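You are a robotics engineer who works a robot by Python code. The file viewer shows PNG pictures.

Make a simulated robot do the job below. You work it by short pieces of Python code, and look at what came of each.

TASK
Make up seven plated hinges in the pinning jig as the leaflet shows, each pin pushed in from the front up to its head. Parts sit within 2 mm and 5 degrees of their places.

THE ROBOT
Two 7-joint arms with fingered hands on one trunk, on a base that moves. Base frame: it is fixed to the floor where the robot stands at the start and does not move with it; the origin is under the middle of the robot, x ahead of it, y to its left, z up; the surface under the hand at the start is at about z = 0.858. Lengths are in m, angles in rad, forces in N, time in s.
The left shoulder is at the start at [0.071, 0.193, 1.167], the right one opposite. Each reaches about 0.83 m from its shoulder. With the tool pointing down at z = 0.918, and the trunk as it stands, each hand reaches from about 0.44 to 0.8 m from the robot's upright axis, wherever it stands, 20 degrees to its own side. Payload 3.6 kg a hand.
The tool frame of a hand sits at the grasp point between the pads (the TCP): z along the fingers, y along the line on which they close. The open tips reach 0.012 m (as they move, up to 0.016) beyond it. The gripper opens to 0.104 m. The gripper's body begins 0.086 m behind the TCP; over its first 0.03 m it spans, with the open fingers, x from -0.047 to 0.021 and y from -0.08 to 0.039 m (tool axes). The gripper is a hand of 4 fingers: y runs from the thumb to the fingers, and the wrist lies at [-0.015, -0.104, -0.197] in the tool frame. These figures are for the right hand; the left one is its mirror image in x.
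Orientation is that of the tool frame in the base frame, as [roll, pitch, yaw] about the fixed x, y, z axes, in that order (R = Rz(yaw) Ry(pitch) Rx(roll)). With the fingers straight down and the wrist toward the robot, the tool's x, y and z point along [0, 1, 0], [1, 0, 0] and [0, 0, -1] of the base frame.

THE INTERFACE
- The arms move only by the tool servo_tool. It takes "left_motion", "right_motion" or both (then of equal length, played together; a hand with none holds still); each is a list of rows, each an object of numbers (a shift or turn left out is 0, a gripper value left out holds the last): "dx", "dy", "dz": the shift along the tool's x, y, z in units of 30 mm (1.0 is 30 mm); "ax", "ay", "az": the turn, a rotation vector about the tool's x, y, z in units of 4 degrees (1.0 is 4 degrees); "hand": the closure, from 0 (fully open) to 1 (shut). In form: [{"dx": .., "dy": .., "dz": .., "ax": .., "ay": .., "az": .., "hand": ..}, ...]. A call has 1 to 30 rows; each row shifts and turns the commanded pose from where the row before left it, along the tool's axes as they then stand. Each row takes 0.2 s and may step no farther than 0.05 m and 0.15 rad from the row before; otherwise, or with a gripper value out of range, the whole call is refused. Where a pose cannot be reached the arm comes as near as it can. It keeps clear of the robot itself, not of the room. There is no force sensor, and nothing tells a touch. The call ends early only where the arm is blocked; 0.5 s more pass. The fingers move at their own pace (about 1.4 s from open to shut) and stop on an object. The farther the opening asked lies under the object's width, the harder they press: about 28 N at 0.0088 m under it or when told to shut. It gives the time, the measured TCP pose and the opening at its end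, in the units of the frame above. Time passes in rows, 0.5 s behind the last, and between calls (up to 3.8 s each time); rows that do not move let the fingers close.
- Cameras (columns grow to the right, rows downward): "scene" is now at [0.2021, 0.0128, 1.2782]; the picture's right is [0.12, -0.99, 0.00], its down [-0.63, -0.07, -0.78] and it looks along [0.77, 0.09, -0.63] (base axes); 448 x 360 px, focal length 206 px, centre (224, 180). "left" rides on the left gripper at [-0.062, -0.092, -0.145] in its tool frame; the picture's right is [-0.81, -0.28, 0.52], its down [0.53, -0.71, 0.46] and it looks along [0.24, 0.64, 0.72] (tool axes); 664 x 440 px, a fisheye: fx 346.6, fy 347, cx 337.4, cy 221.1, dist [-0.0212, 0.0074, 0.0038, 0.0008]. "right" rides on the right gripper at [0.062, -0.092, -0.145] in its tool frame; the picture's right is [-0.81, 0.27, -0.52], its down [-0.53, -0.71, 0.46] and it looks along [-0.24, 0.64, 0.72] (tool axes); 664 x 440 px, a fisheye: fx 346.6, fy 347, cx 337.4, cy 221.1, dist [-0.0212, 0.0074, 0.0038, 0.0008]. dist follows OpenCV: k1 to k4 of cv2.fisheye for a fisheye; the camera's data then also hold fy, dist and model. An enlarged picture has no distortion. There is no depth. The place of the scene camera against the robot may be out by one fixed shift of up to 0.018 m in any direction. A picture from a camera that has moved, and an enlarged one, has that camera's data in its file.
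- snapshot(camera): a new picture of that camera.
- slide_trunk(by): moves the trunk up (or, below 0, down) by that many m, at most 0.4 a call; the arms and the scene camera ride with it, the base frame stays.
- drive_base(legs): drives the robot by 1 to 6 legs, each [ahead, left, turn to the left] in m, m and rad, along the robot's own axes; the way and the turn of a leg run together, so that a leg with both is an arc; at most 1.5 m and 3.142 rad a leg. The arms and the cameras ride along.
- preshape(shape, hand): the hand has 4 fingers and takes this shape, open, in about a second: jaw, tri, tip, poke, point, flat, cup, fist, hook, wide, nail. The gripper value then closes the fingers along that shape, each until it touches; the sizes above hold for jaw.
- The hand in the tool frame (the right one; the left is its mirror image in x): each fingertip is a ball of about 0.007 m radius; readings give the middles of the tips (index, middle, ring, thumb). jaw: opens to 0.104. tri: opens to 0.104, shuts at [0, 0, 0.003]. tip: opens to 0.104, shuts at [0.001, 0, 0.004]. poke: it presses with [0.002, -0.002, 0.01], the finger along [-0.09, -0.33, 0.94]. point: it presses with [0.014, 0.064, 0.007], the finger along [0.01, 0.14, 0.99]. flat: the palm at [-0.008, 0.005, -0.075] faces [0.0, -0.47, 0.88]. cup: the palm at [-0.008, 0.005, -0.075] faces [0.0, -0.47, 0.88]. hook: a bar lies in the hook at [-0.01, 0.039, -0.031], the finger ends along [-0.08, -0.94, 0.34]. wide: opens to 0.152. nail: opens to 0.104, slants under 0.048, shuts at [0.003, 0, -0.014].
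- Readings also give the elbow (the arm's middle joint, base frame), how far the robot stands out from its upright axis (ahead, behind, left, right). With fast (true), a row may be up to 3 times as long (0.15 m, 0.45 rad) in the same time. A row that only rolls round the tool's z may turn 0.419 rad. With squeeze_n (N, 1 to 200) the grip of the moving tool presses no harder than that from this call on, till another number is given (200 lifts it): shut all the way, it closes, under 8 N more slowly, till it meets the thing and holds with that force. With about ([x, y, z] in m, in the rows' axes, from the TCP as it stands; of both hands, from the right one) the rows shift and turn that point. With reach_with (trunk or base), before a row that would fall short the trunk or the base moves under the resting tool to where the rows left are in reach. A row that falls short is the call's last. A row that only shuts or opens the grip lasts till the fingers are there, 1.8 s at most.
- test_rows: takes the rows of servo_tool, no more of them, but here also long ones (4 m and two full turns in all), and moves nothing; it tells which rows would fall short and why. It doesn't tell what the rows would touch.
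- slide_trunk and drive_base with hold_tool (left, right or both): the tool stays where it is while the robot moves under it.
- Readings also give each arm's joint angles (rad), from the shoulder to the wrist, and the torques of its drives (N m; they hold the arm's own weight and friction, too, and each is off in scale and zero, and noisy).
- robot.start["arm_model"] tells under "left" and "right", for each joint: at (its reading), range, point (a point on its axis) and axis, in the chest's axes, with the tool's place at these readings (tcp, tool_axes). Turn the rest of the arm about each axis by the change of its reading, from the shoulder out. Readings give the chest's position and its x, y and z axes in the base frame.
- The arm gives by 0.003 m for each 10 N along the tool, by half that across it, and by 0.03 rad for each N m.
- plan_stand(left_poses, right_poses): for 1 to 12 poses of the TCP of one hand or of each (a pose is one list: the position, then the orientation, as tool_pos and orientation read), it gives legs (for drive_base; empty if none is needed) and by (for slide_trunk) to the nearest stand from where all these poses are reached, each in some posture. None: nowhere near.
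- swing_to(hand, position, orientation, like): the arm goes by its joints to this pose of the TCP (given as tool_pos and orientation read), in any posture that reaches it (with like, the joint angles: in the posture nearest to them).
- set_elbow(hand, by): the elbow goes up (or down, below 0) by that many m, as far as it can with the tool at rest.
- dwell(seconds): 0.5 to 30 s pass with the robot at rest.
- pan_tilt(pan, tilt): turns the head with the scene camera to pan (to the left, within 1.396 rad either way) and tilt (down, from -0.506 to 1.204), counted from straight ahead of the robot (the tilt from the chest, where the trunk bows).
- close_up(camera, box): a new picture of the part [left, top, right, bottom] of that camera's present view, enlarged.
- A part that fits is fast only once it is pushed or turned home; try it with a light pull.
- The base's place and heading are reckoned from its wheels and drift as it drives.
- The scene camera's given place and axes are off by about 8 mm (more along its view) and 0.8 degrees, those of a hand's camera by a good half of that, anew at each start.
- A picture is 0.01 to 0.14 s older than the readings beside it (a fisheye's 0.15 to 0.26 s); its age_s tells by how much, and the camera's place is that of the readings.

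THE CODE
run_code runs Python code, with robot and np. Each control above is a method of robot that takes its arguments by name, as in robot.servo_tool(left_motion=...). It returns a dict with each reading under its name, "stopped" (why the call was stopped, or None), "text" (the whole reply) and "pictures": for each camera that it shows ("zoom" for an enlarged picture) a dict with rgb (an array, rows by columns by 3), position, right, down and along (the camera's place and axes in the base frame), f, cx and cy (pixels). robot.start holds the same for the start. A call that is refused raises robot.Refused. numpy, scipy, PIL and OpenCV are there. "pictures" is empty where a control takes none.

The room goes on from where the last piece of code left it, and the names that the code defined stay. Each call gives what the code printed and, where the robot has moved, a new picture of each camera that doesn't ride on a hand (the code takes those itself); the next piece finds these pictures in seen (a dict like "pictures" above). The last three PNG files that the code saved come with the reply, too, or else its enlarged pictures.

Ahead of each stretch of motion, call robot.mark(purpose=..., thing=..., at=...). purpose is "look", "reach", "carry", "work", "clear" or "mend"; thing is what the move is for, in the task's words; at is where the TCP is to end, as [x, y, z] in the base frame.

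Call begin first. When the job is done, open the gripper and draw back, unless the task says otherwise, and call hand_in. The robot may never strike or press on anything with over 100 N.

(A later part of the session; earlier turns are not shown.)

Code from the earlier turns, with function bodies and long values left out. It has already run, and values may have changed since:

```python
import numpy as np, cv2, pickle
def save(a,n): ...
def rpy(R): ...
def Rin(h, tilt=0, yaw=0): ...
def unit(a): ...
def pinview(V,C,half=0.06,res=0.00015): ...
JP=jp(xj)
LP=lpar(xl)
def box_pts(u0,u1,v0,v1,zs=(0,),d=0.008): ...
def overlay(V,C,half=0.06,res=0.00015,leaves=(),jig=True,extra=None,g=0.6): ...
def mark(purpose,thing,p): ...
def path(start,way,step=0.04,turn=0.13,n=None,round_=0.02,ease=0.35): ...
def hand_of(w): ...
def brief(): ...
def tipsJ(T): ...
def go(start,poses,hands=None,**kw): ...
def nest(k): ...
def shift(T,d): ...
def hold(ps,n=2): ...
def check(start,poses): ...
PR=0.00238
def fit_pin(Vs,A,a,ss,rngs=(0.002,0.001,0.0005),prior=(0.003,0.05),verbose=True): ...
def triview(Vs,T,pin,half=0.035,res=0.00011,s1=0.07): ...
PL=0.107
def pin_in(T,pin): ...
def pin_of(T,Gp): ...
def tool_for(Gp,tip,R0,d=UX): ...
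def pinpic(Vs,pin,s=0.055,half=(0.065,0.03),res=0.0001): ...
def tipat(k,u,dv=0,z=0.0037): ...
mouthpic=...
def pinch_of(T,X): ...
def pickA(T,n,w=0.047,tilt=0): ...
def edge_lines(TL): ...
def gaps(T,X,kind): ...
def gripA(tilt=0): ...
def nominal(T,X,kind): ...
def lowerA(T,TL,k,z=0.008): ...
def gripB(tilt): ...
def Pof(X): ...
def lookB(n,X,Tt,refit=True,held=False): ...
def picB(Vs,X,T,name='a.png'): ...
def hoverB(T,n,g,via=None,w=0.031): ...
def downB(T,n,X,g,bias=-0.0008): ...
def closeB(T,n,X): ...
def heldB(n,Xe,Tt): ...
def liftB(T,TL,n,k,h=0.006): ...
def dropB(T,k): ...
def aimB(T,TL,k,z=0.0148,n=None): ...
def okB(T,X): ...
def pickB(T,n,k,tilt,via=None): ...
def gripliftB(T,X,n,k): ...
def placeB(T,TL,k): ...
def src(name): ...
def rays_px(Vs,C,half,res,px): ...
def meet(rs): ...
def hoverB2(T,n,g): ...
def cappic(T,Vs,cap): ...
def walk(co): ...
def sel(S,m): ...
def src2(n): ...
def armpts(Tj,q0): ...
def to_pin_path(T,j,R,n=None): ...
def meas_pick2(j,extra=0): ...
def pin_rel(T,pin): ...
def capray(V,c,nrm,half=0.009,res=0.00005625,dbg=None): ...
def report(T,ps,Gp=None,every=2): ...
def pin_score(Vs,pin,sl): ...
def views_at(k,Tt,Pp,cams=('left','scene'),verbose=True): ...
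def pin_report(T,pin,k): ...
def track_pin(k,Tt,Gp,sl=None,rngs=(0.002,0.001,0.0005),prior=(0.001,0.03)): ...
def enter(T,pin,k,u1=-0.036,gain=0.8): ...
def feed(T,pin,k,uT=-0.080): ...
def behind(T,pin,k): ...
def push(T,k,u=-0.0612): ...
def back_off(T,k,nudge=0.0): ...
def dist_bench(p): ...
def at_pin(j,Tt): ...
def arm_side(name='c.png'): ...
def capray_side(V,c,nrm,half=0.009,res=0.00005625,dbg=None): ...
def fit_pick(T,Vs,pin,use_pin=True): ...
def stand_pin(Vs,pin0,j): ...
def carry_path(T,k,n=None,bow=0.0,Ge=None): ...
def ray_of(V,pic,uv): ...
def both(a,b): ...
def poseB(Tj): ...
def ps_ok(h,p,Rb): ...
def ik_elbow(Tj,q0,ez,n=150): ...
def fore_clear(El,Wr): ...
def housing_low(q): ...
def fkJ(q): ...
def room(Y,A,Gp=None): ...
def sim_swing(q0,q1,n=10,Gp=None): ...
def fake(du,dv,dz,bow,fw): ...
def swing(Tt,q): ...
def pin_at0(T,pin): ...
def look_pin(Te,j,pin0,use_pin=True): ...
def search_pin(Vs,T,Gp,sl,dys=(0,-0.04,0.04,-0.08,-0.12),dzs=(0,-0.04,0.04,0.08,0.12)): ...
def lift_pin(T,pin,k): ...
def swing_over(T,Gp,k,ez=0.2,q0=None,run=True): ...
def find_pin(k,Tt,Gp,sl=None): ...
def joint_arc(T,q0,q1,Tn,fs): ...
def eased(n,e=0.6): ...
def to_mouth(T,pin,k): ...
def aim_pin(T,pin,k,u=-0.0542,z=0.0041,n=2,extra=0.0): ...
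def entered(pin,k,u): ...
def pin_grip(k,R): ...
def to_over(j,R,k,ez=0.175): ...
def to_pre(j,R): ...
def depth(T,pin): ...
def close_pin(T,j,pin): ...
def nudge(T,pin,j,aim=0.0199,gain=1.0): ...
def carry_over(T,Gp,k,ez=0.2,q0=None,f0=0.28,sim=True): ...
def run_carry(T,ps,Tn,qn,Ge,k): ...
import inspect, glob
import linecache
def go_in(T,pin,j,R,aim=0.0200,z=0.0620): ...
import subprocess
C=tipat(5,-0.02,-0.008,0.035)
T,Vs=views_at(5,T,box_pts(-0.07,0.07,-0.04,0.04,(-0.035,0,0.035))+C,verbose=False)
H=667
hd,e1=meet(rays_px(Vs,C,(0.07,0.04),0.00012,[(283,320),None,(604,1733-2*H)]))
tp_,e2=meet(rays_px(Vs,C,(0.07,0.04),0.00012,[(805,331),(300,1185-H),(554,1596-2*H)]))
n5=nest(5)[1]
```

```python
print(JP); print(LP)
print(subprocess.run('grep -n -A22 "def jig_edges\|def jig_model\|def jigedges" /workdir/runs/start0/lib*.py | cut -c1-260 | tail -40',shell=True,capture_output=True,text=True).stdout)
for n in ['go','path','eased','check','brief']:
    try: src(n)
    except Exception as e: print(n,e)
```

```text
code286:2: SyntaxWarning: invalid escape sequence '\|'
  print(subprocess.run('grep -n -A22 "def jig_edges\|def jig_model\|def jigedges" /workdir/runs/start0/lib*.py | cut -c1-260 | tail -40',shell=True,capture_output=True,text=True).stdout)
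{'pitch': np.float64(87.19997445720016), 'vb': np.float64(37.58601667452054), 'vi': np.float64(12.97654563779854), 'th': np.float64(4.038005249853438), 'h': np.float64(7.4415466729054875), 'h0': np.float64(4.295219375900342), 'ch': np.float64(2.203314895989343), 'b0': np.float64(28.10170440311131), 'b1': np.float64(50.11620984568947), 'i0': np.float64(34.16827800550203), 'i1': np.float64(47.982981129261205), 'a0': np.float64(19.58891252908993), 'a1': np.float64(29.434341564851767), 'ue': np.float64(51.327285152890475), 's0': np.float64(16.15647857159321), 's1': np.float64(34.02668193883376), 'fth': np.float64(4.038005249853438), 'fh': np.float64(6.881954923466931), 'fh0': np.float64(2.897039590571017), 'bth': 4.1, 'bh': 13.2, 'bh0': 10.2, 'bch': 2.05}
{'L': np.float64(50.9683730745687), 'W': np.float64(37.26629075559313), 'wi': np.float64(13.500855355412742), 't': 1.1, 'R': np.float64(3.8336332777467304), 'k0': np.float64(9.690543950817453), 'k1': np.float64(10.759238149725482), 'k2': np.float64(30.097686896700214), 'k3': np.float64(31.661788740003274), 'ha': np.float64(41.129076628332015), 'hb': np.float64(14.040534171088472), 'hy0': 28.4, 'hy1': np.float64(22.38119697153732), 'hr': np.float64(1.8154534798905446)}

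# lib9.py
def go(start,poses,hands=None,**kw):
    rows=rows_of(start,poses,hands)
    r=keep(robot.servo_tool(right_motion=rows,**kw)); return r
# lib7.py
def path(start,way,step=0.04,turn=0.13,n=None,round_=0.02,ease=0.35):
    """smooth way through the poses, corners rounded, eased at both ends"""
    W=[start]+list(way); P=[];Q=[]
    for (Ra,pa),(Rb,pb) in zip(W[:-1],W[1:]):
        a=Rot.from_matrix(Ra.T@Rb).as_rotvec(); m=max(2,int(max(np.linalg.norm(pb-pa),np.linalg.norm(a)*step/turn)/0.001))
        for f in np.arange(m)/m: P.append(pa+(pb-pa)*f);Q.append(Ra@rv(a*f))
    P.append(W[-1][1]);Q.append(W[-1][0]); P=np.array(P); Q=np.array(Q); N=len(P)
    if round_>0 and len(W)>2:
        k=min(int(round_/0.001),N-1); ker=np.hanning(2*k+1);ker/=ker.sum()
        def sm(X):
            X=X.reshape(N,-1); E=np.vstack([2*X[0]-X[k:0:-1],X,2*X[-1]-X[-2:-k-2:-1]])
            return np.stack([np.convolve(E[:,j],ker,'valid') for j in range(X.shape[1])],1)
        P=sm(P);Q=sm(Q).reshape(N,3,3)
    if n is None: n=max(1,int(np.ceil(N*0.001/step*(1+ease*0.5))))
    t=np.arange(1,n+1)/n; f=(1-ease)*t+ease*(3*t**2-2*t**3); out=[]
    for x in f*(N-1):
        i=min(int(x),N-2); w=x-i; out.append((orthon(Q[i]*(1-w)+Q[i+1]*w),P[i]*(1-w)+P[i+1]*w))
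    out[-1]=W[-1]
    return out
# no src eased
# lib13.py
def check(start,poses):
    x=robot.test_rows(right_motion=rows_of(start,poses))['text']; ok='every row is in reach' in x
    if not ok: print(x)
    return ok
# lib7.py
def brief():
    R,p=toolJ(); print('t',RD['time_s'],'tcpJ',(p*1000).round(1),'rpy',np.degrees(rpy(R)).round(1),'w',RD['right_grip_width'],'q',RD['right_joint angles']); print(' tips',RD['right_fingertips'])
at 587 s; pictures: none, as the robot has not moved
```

```python
n5=nest(5)[1]; tip0=np.array([22.9,-18.0,3.7])/1000
def cradle(el,az,drag):
    el_,az_=np.radians(el),np.radians(az); h=np.array([-np.cos(az_),np.sin(az_),0]); d=h*np.cos(el_)+np.array([0,0,np.sin(el_)])
    r=0.0844+0.0068*np.radians(36.2-el); nrm=-h*np.sin(el_)+np.array([0,0,np.cos(el_)])
    return tip0+h*drag+d*r-nrm*0.0085
c0=cradle(36.2,13.9,0); ps=[]
for f_ in eased(11):
    el=36.2+(11.5-36.2)*min(1,f_/0.85); az=13.9+(-5.0-13.9)*min(1,f_/0.7); dr=0.0155*np.clip((f_-0.55)/0.45,0,1)
    ps.append(shift(T,cradle(el,az,dr)-c0))
print([((p[1]-n5)*1000).round(1).tolist() for p in ps]); print((tipsJ(ps[-1])-n5)*1000)
assert check(T,ps)
mark('mend','pin for hinge 5 slipped onto the fingers: lay it on the jig to grip it anew',ps[-1][1])
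go(T,hold(ps,3)); brief()
def loose(k,Tt,tip,hd,name='a.png'):
    Pp=np.vstack([box_pts(-0.02,0.02,-0.02,0.02,(-0.015,0.015))+tip*f_+hd*(1-f_) for f_ in (0,0.3,0.6,1)])
    T,Vs=views_at(k,Tt,Pp,verbose=False); C=(tip+hd)/2
    save(np.vstack([overlay(X,C,(0.075,0.033),0.00012,jig=False) for X in Vs]),name); return T,Vs,C
T,Vs,C=loose(5,ps[-1],n5+[0.007,-0.019,0.004],n5+[-0.094,-0.027,0.024])
```

```text
[[-58.1, -0.8, 47.3], [-60.3, -3.1, 44.6], [-62.8, -6.1, 41.1], [-65.4, -9.8, 37.0], [-67.7, -14.1, 32.4], [-69.8, -18.7, 27.6], [-75.0, -23.7, 22.8], [-79.8, -25.2, 18.2], [-83.6, -25.6, 15.2], [-86.1, -25.8, 15.2], [-87.9, -25.9, 15.2]]
[[-95.8522 -20.6527  11.6512]
 [-78.4655 -21.8201  12.6989]
 [-71.0007 -30.6571  83.3429]
 [-88.0984 -29.7328  13.4511]]
t 590.2 tcpJ [ -85.6 -115.6   17.5] rpy [179.8   6.8 179.6] w 0.0 q [1.401, 1.082, -1.038, 2.136, 1.595, -1.084, -0.709]
 tips [[0.0084, 0.0052, 0.0026], [-0.009, 0.0042, 0.0036], [-0.0248, -0.0043, -0.0657], [0.0004, -0.0038, 0.0017]]
tool err [ 0.23 -0.77  0.63] [-0.05  0.09 -0.02]
vs reading [-2.25  1.35  0.17] [-0.03  0.13 -0.2 ]
at 590 s; pictures: scene, a.png
```

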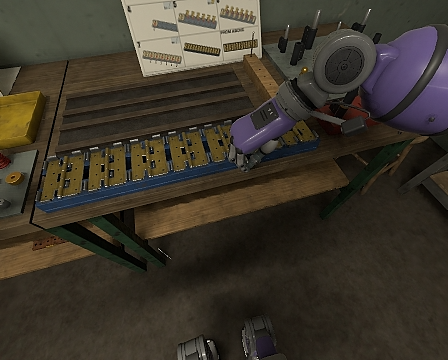

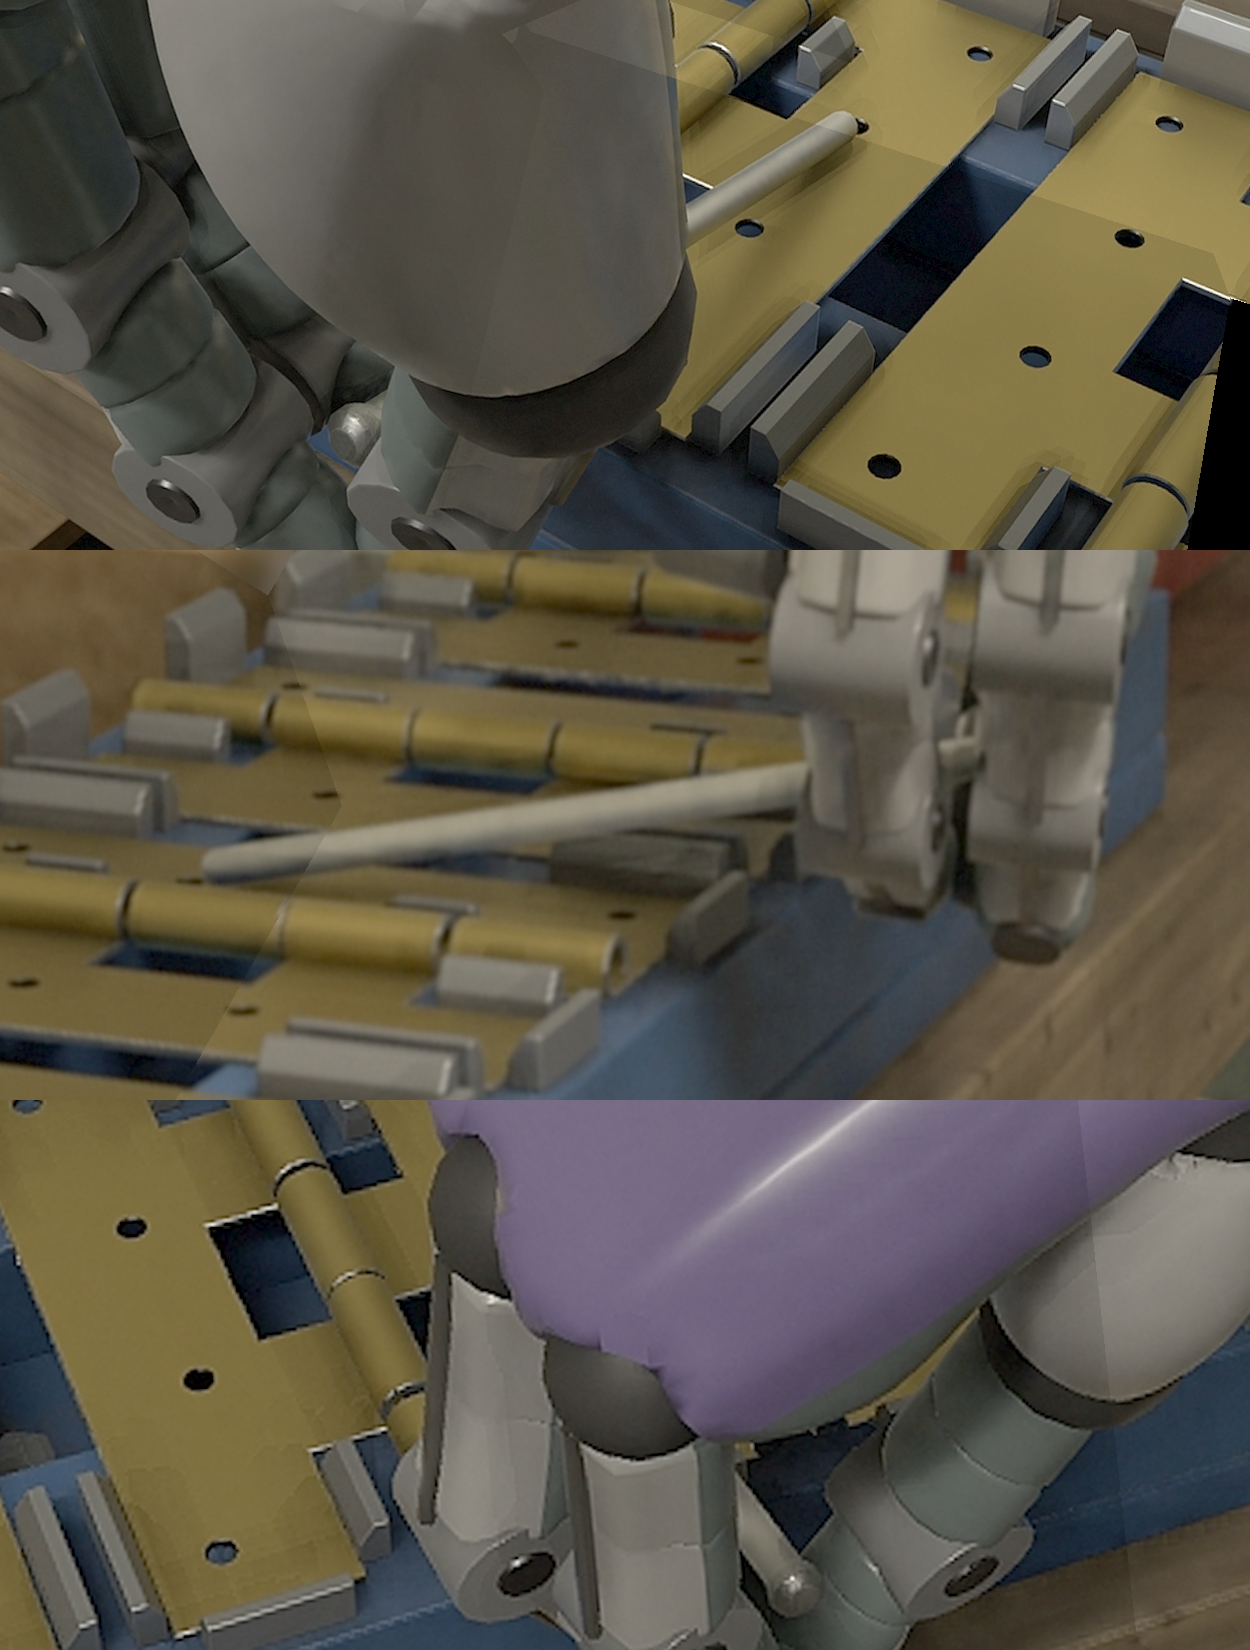

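```python
H=550
hd,e1=meet(rays_px(Vs,C,(0.075,0.033),0.00012,[(353,428),None,(796,1588-2*H)]))
tp_,e2=meet(rays_px(Vs,C,(0.075,0.033),0.00012,[(842,126),(219,866-H),None]))
print((hd-n5)*1000,e1,(tp_-n5)*1000,e2,np.linalg.norm(hd-tp_)*1000)
print('tips',((tipsJ(T)-n5)*1000).round(1)); print(T[1]-n5)
a=unit(tp_-hd); pin=(hd-0.0026*a,a)
print('at guide',(hd+a*(-0.0545-hd[0])/a[0]-n5)*1000,'COM',(pin[0]+0.052*a-n5)*1000)
```

```text
[-90.4468 -24.0586  28.1357] [np.float64(0.26), np.float64(0.26)] [  9.9433 -22.4413   3.3362] [np.float64(0.04), np.float64(0.04)] 103.42056622166302
tips [[-95.6 -21.4  12.3]
 [-78.2 -22.6  13.3]
 [-70.7 -31.4  83.9]
 [-87.9 -30.5  14.1]]
[-0.0876 -0.0267  0.0158]
at guide [-54.5    -23.4795  19.2557] COM [-42.4943 -23.2861  16.2899]
at 590 s; pictures: none, as the robot has not moved
```

```python
T1=shift(T,[-0.0045,-0.0003,-0.0175])
tipc=n5+[0.0082,-0.0224,0.0035]; gpt=n5+[-0.0545,-0.0240,0.0093]; a=unit(tipc-gpt); pinE=(tipc-a*(PL-PR),a)
def level_grip(pin,s,z0=0.0034,y0=-0.0006,az=0.02):
    ag=unit(np.array([-1,0,az])); G=(np.array([0,y0,z0])-ag*s,ag)
    return tool_for(G,pin[0]+PL*pin[1],Rin('right'),d=pin[1])
s_=(-0.0738-pinE[0][0])/a[0]; Tg=level_grip(pinE,s_); print('from head',s_,(Tg[1]-n5)*1000,np.degrees(rpy(Tg[0])))
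ps1=hold(path(T,[T1],n=5,ease=0.8),1)
go(T,ps1); 
go(T1,[T1],[hand_of(0.024)],squeeze_n=200)
mark('mend','new grip on the pin for hinge 5',Tg[1])
ps=hold(path(T1,[Tg],n=4,ease=0.7),4); assert check(T1,ps)
go(T1,ps); brief()
T,Vs,C=loose(5,Tg,tipc,pinE[0])
```

```text
from head 0.022243330014306388 [-73.5699 -23.8913  14.4773] [ 179.9181   -4.1376 -178.5399]
t 594.2 tcpJ [ -71.6 -110.9   16.7] rpy [ 180.    -3.9 -178.1] w 0.0239 q [1.468, 0.942, -1.047, 1.911, 1.751, -1.269, -0.768]
 tips [[0.0091, 0.0196, 0.0047], [-0.0091, 0.0191, 0.0039], [-0.0247, -0.0068, -0.0548], [0.0001, -0.0195, 0.0028]]
tool err [-0.03  0.87  0.68] [-0.12 -0.07  0.24]
vs reading [-1.91  0.39  0.3 ] [-0.07  0.14 -0.21]
at 594 s; pictures: scene, a.png
```

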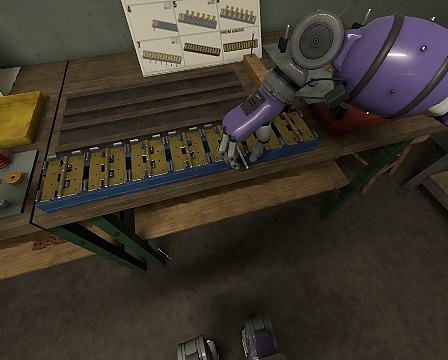

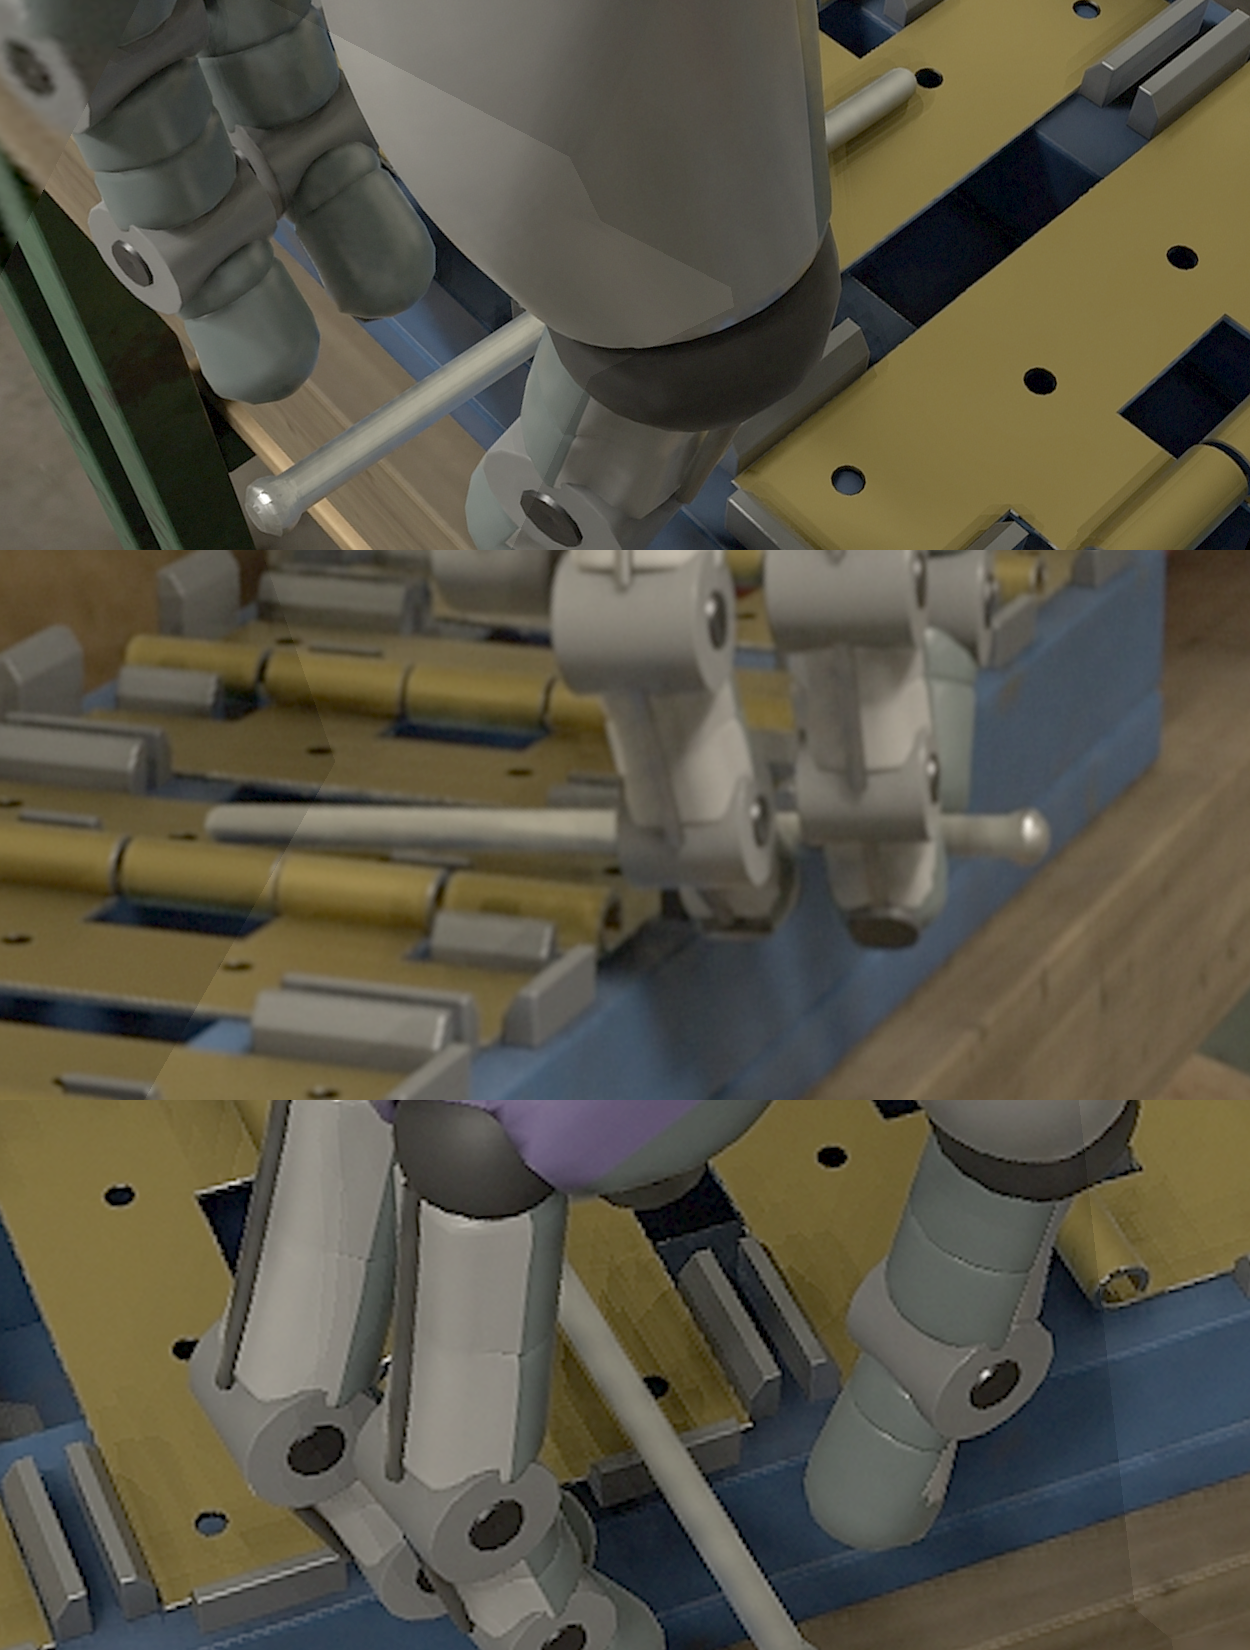

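```python
hd,e1=meet(rays_px(Vs,C,(0.075,0.033),0.00012,[(273,505),(1025,836-H),None]))
tp_,e2=meet(rays_px(Vs,C,(0.075,0.033),0.00012,[(900,85),(223,823-H),None]))
print((hd-n5)*1000,e1,(tp_-n5)*1000,e2,np.linalg.norm(hd-tp_)*1000)
a=unit(tp_-hd); pin=(hd-0.0026*a,a)
slL=[np.r_[np.arange(0.008,0.034,0.002),0.094,0.097,0.1],np.r_[0.007,0.009,0.011,np.arange(0.054,0.1,0.003)],np.arange(0.02,0.056,0.003)]
pin=fit_pin(Vs,*pin,slL,(0.0012,0.0006),(0.002,0.05)); pin_report(T,pin,5); pin_rel(T,pin)
print('tips',((tipsJ(T)-n5)*1000).round(1))
save(triview(Vs,T,pin,0.03,0.0001,0.1),'a.png')
```

```text
[-93.9405 -23.6014  12.17  ] [np.float64(0.07), np.float64(0.07)] [  8.2116 -22.0177   3.3896] [np.float64(0.2), np.float64(0.2)] 102.54096036774784
pin [('right', 16, 16, 4.82), ('left', 19, 19, 5.09), ('scene', 13, 13, 4.99)]
in tool [ 0.   -0.26  4.69] [-0.9998 -0.0125  0.0158] | tip [ 10.06 -21.87   3.17] dir [ 0.9961  0.0169 -0.0868]
pin in tool at x=0 [ 0.   -0.26  4.69] [-1.    -0.013  0.016] head x 22.7
tips [[-83.6  -3.7  11.1]
 [-65.4  -3.7  10.6]
 [-44.9 -28.9  68.1]
 [-73.3 -42.5  12.4]]
at 594 s; pictures: a.png
```

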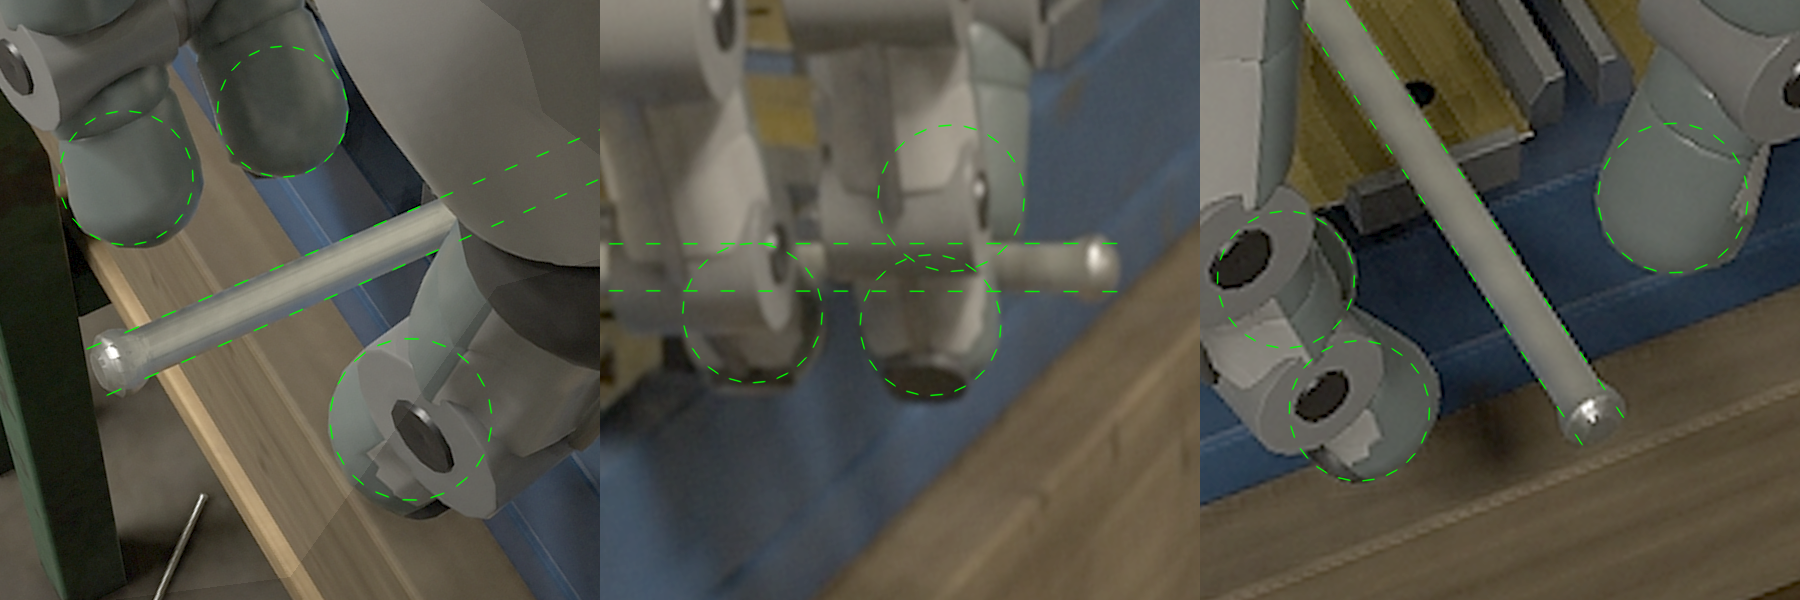

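```python
def look_level(Tt,pin,k,sl):
    Pp=np.vstack([pin[0]+np.outer(np.arange(-0.005,0.115,0.005),pin[1])+d for d in([0,0,0],[0,.012,0],[0,-.012,0],[0,0,.012],[0,0,-.012])])
    T,Vs=views_at(k,Tt,Pp,verbose=False); pin=fit_pin(Vs,*pin,sl,(0.002,0.001,0.0006),(0.002,0.05)); pin_report(T,pin,k)
    save(triview(Vs,T,pin,0.03,0.0001,0.1),'a.png'); return T,pin,Vs
Tg=shift(T,T[0]@[0,0.0002,0.0014])
go(T,[Tg]*4); brief()
T,pin,Vs=look_level(Tg,pin,5,slL)
```

```text
t 595.1 tcpJ [ -72.7 -111.1   14. ] rpy [ 180.    -3.9 -178.2] w 0.0239 q [1.463, 0.942, -1.049, 1.909, 1.747, -1.267, -0.771]
 tips [[0.0091, 0.0196, 0.0047], [-0.0091, 0.0191, 0.0039], [-0.0247, -0.0068, -0.0548], [0.0001, -0.0195, 0.0028]]
tool err [ 0.05 -0.29 -0.56] [-0.02  0.04 -0.01]
vs reading [-0.77  0.47  1.06] [-0.08  0.18 -0.11]
pin [('right', 16, 16, 4.79), ('left', 19, 19, 5.09), ('scene', 13, 13, 4.99)]
in tool [ 0.   -0.18  2.78] [-0.9998 -0.0125  0.0144] | tip [ 10.06 -21.89   3.19] dir [ 0.9962  0.0167 -0.086 ]
at 595 s; pictures: scene, a.png
```

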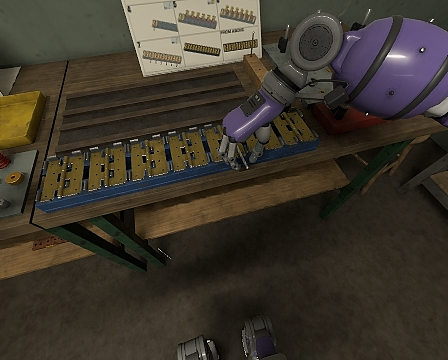

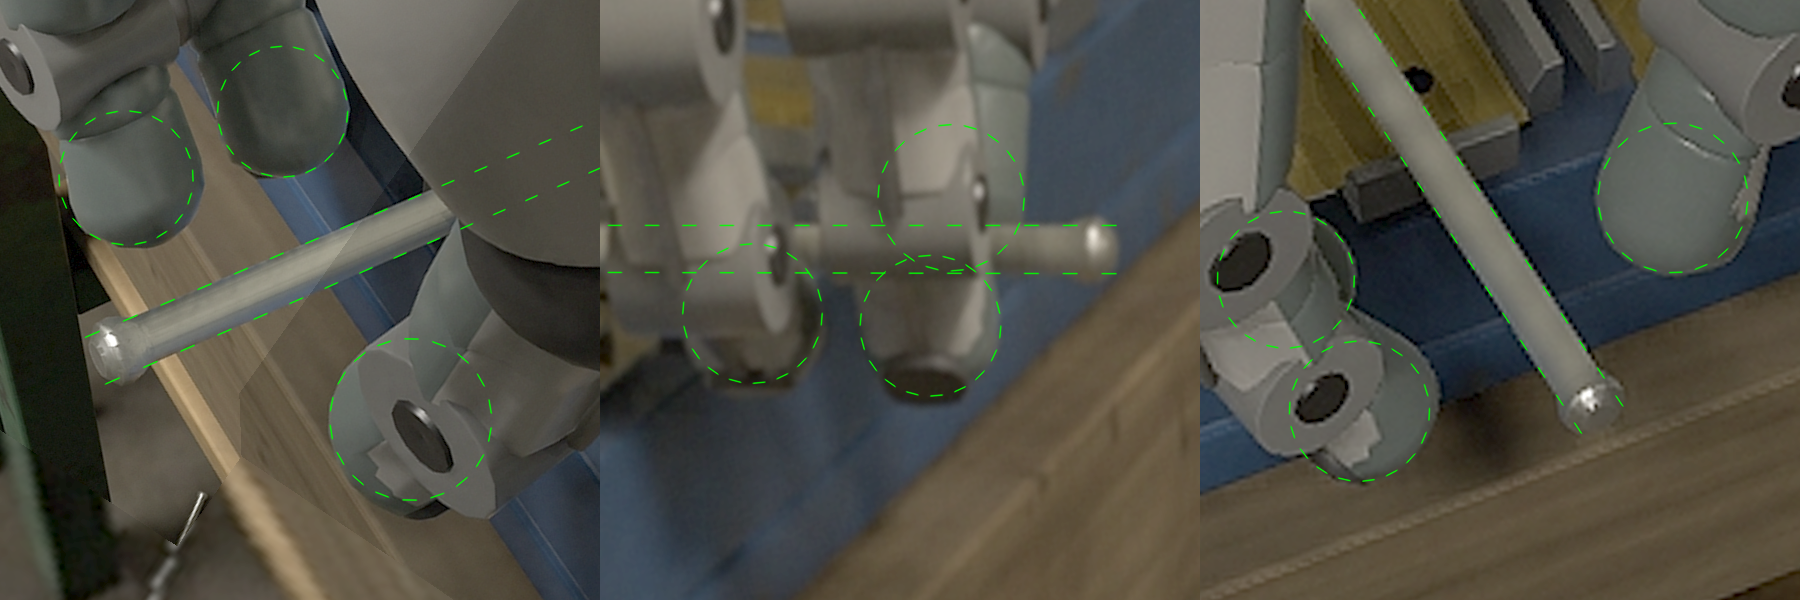

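```python
go(T,[T]*4,[1.0,None,None,None],squeeze_n=7.5); brief()
slH=[np.r_[np.arange(0.008,0.018,0.002),0.094,0.097,0.1],np.r_[0.007,0.009,0.011,np.arange(0.048,0.1,0.003)],np.r_[0.007,0.009,np.arange(0.036,0.056,0.003)]]
T,pin,Vs=look_level(T,pin,5,slH)
```

```text
t 597.2 tcpJ [ -72.7 -111.    14.1] rpy [ 180.    -3.9 -178.2] w 0.0024 q [1.463, 0.942, -1.049, 1.909, 1.747, -1.267, -0.771]
 tips [[0.0097, 0.0043, 0.0041], [-0.0091, 0.0073, 0.0021], [-0.0252, -0.0076, -0.062], [0.0001, -0.0094, 0.002]]
tool err [ 0.05 -0.02  0.06] [ 0.02 -0.    0.01]
vs reading [-0.8   0.33  1.01] [-0.06  0.17 -0.1 ]
pin [('right', 7, 6, 4.69), ('left', 21, 11, 5.04), ('scene', 7, 2, 4.89)]
in tool [ 0.   -1.4   3.26] [-0.9998  0.0117  0.0156] | tip [  9.98 -21.08   2.67] dir [ 0.9953  0.0411 -0.0872]
at 597 s; pictures: scene, a.png
```

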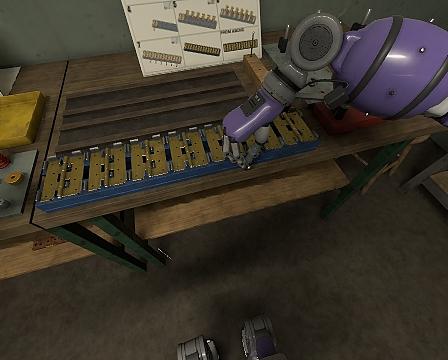

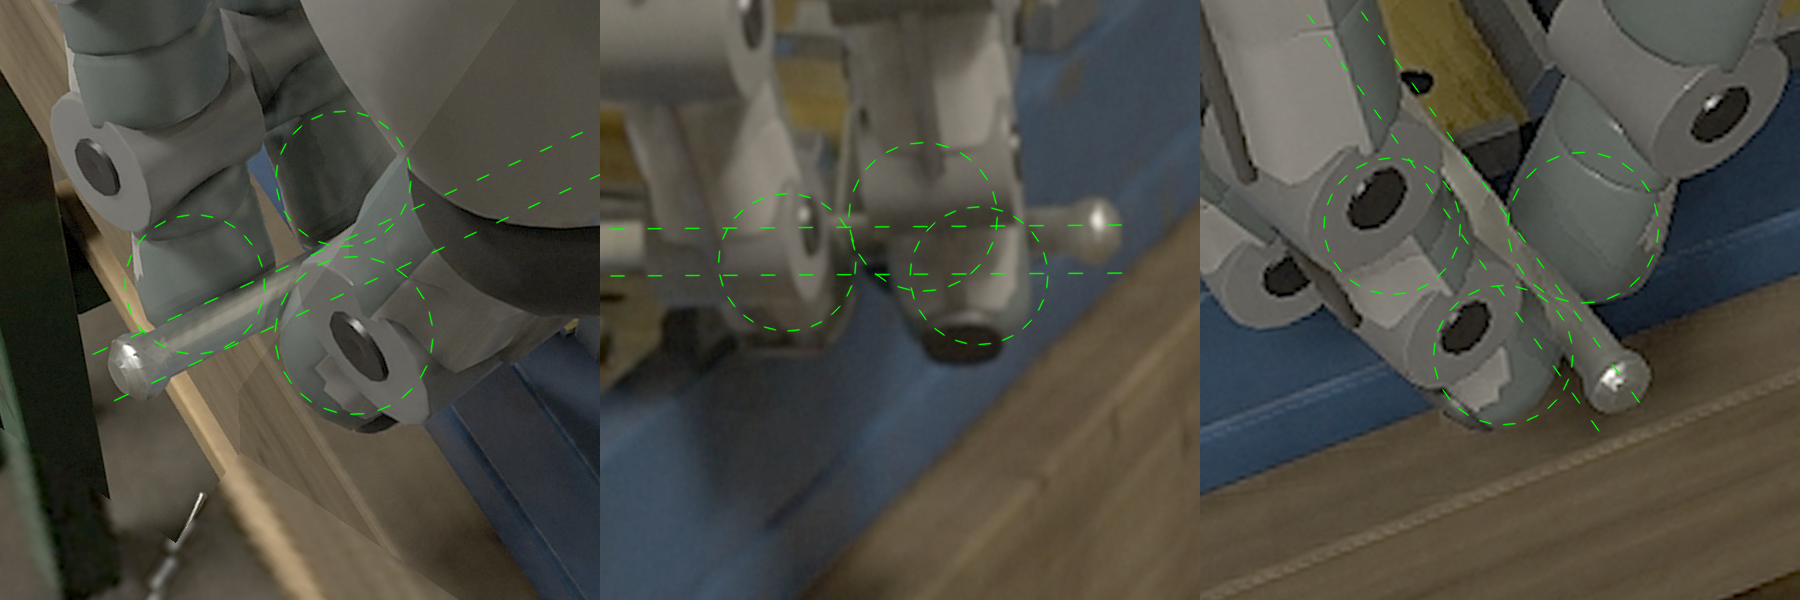

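```python
hd,e1=meet(rays_px(Vs,T[1]+T[0][:,2]*0.008,0.03,0.0001,[(134,365),(498,227),(417,380)]))
print((hd-n5)*1000,e1, T[0].T@(hd-T[1])*1000)
best=None
for dv_ in (-0.004,0,0.004,0.008):
  for dz_ in (0,0.002):
    tp_=n5+[0.008,-0.021+dv_,0.0035+dz_]; a=unit(tp_-hd)
    try: p=fit_pin(Vs,hd-0.0026*a,a,slH,(0.002,0.001,0.0006),(0.001,0.05),verbose=False)
    except Exception as ex: continue
    sc=pin_score(Vs,p,slH)
    if best is None or sc>best[0]: best=(sc,p)
pin=fit_pin(Vs,*best[1],slH,(0.0006,),(0.002,0.05)); pin_report(T,pin,5)
save(pinpic(Vs,pin,half=(0.075,0.03),res=0.00013),'a.png')
```

```text
[-93.729  -26.653   13.6604] [np.float64(0.03), np.float64(0.03), np.float64(0.06)] [20.1889 -2.9271  1.0487]
pin [('right', 8, 8, 4.74), ('left', 21, 16, 5.04), ('scene', 7, 5, 4.84)]
in tool [ 0.   -1.64  1.94] [-0.9973  0.0686  0.0247] | tip [  9.66 -16.53   3.24] dir [ 0.9906  0.0979 -0.0961]
at 597 s; pictures: a.png
```

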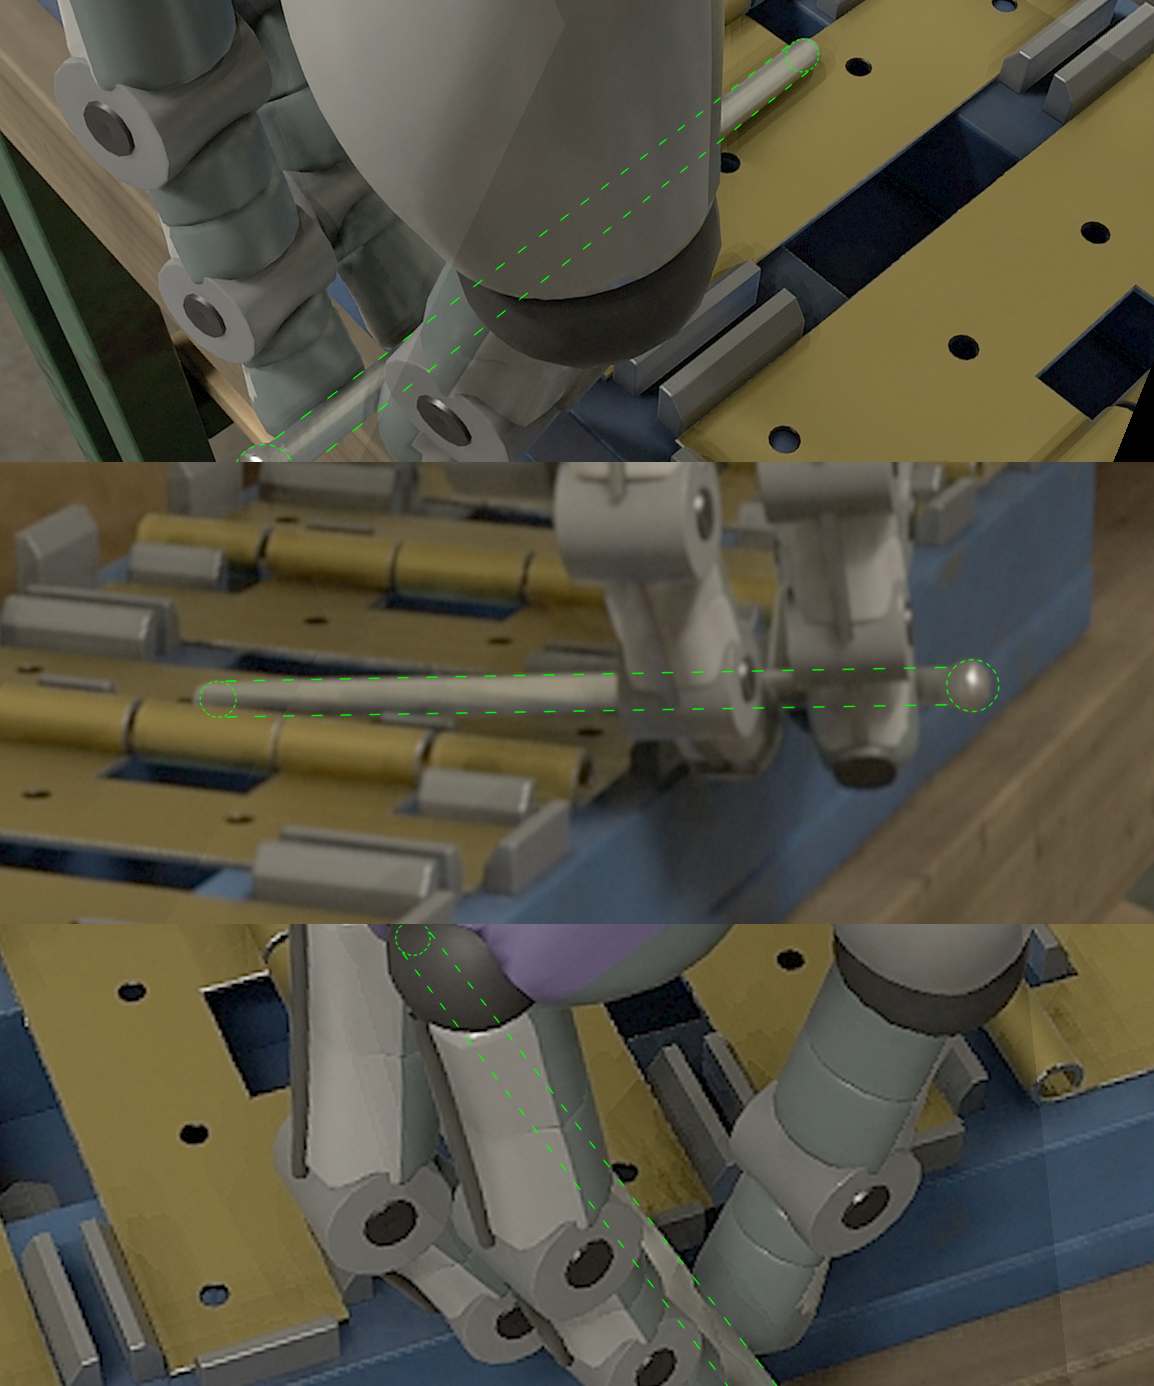

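```python
k=5; Gp=pin_in(T,pin)
Ta=tool_for(Gp,tipat(k,-0.012,-0.008,0.019),T[0],d=unit(np.array([1,0.03,0.02])))
mark('carry','pin to hinge 5',tool_for(Gp,tipat(k,-0.0552,0,0.0041),Rin('right'))[1])
T1=tool_for(Gp,tipat(k,0.007,-0.016,0.014),T[0],d=unit(np.array([1,0.08,-0.05])))
ps=path(T,[T1,Ta],n=6,round_=0.008,ease=0.9); assert check(T,ps)
print([((lambda q:q[0]+PL*q[1]-n5)(pin_of(Y,Gp))*1000).round(0).tolist() for Y in ps])
go(T,hold(ps,3)); brief()
T,pin,Vs=find_pin(k,Ta,Gp,[np.r_[np.arange(0.008,0.018,0.002),np.arange(0.085,0.102,0.003)],slH[1],slH[2]])
```

```text
[[9.0, -16.0, 6.0], [8.0, -16.0, 11.0], [3.0, -14.0, 15.0], [-4.0, -11.0, 17.0], [-9.0, -9.0, 18.0], [-12.0, -8.0, 19.0]]
t 599.2 tcpJ [-95.4 -96.2  17.7] rpy [179.8   2.9 178. ] w 0.0024 q [1.414, 1.026, -1.04, 2.138, 1.585, -1.124, -0.597]
 tips [[0.0078, 0.0047, 0.0036], [-0.0088, 0.0068, 0.0041], [-0.025, -0.0047, -0.0652], [0.0001, -0.0094, 0.002]]
tool err [-0.03  0.53 -1.17] [ 0.12  0.04 -0.07]
vs reading [-0.86  0.33  2.26] [ 0.21  0.38 -0.3 ]
score 40 of 41
pin [('right', 11, 10, 4.59), ('left', 20, 18, 5.14), ('scene', 9, 5, 4.74)]
in tool [ 0.   -1.87  1.17] [-0.9961  0.0712  0.0527] | tip [-12.02  -7.57  16.18] dir [ 0.9995  0.0316 -0.0087]
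at 599 s; pictures: scene, a.png
```

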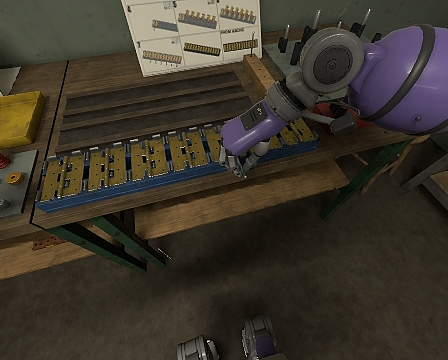

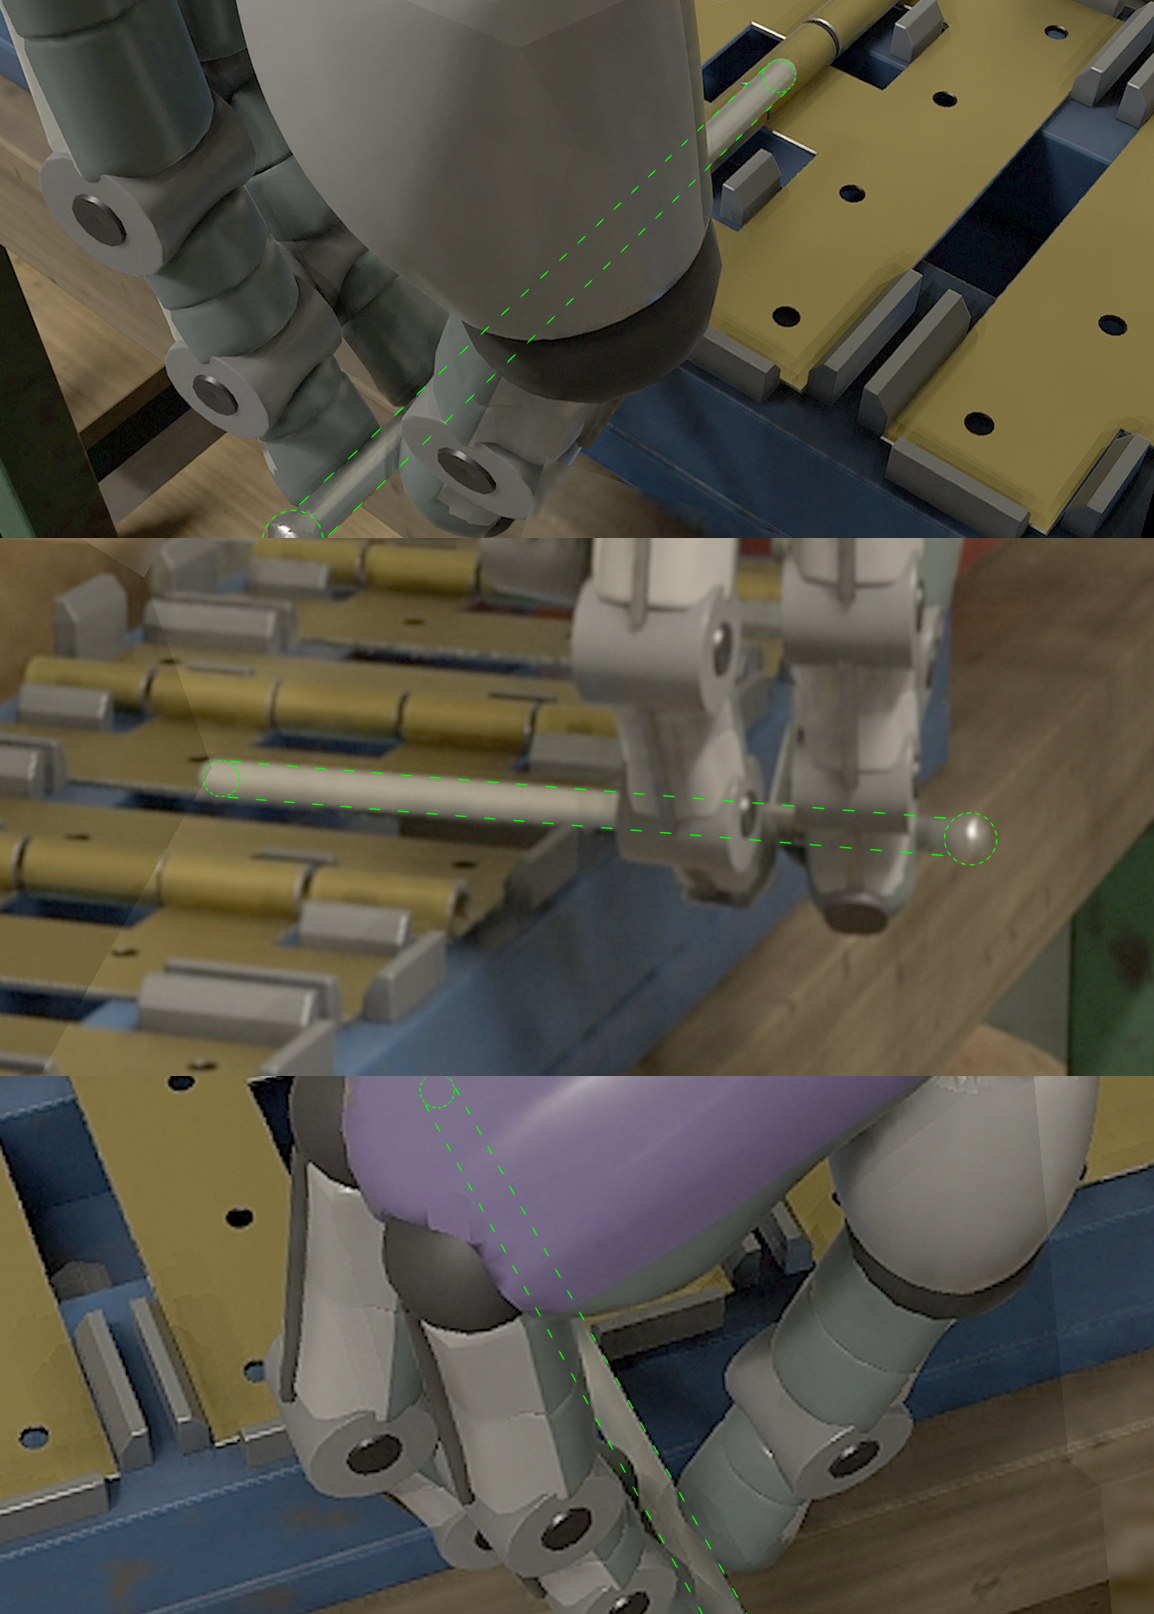

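```python
Gp=pin_in(T,pin); dd=unit(np.array([1,0,0.018]))
Ta=tool_for(Gp,tipat(k,-0.0545,0,0.0053),T[0],d=dd)
way=[shift(Ta,[0.004,0,0.0125]),shift(Ta,[-0.0045,0,0.008]),shift(Ta,[-0.0035,0,0.0005])]
ps=path(T,way,n=7,round_=0.005,ease=0.8)+[Ta]; assert check(T,ps)
print([((lambda q:q[0]+PL*q[1]-n5)(pin_of(Y,Gp))*1000).round(0).tolist() for Y in ps])
go(T,hold(ps,4)); brief()
T,pin,Vs=track_pin(k,Ta,Gp,rngs=(0.003,0.0015,0.0006))
save(mouthpic(Vs[:2],pin,k,res=0.00003),'a.png')
```

```text
[[-16.0, -7.0, 16.0], [-24.0, -5.0, 17.0], [-34.0, -3.0, 17.0], [-45.0, -1.0, 18.0], [-54.0, 0.0, 16.0], [-59.0, 0.0, 10.0], [-58.0, 0.0, 6.0], [-55.0, 0.0, 5.0]]
t 601.6 tcpJ [-136.6  -87.5    6.6] rpy [179.6   4.4 176.3] w 0.0024 q [1.33, 1.093, -1.058, 2.318, 1.436, -1.04, -0.454]
 tips [[0.0078, 0.0047, 0.0036], [-0.0088, 0.0068, 0.0041], [-0.025, -0.0047, -0.0652], [0.0001, -0.0094, 0.002]]
tool err [ 0.4  -1.17  0.51] [-0.07 -0.16  0.2 ]
vs reading [-1.82  0.7   0.78] [ 0.1   0.19 -0.19]
pin [('right', 11, 11, 4.54), ('left', 19, 19, 5.04), ('scene', 4, 4, 4.69)]
in tool [ 0.   -1.65  1.63] [-0.9963  0.0704  0.0496] | tip [-54.09  -0.73   5.85] dir [0.9997 0.0027 0.0238]
at 602 s; pictures: scene, a.png
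```

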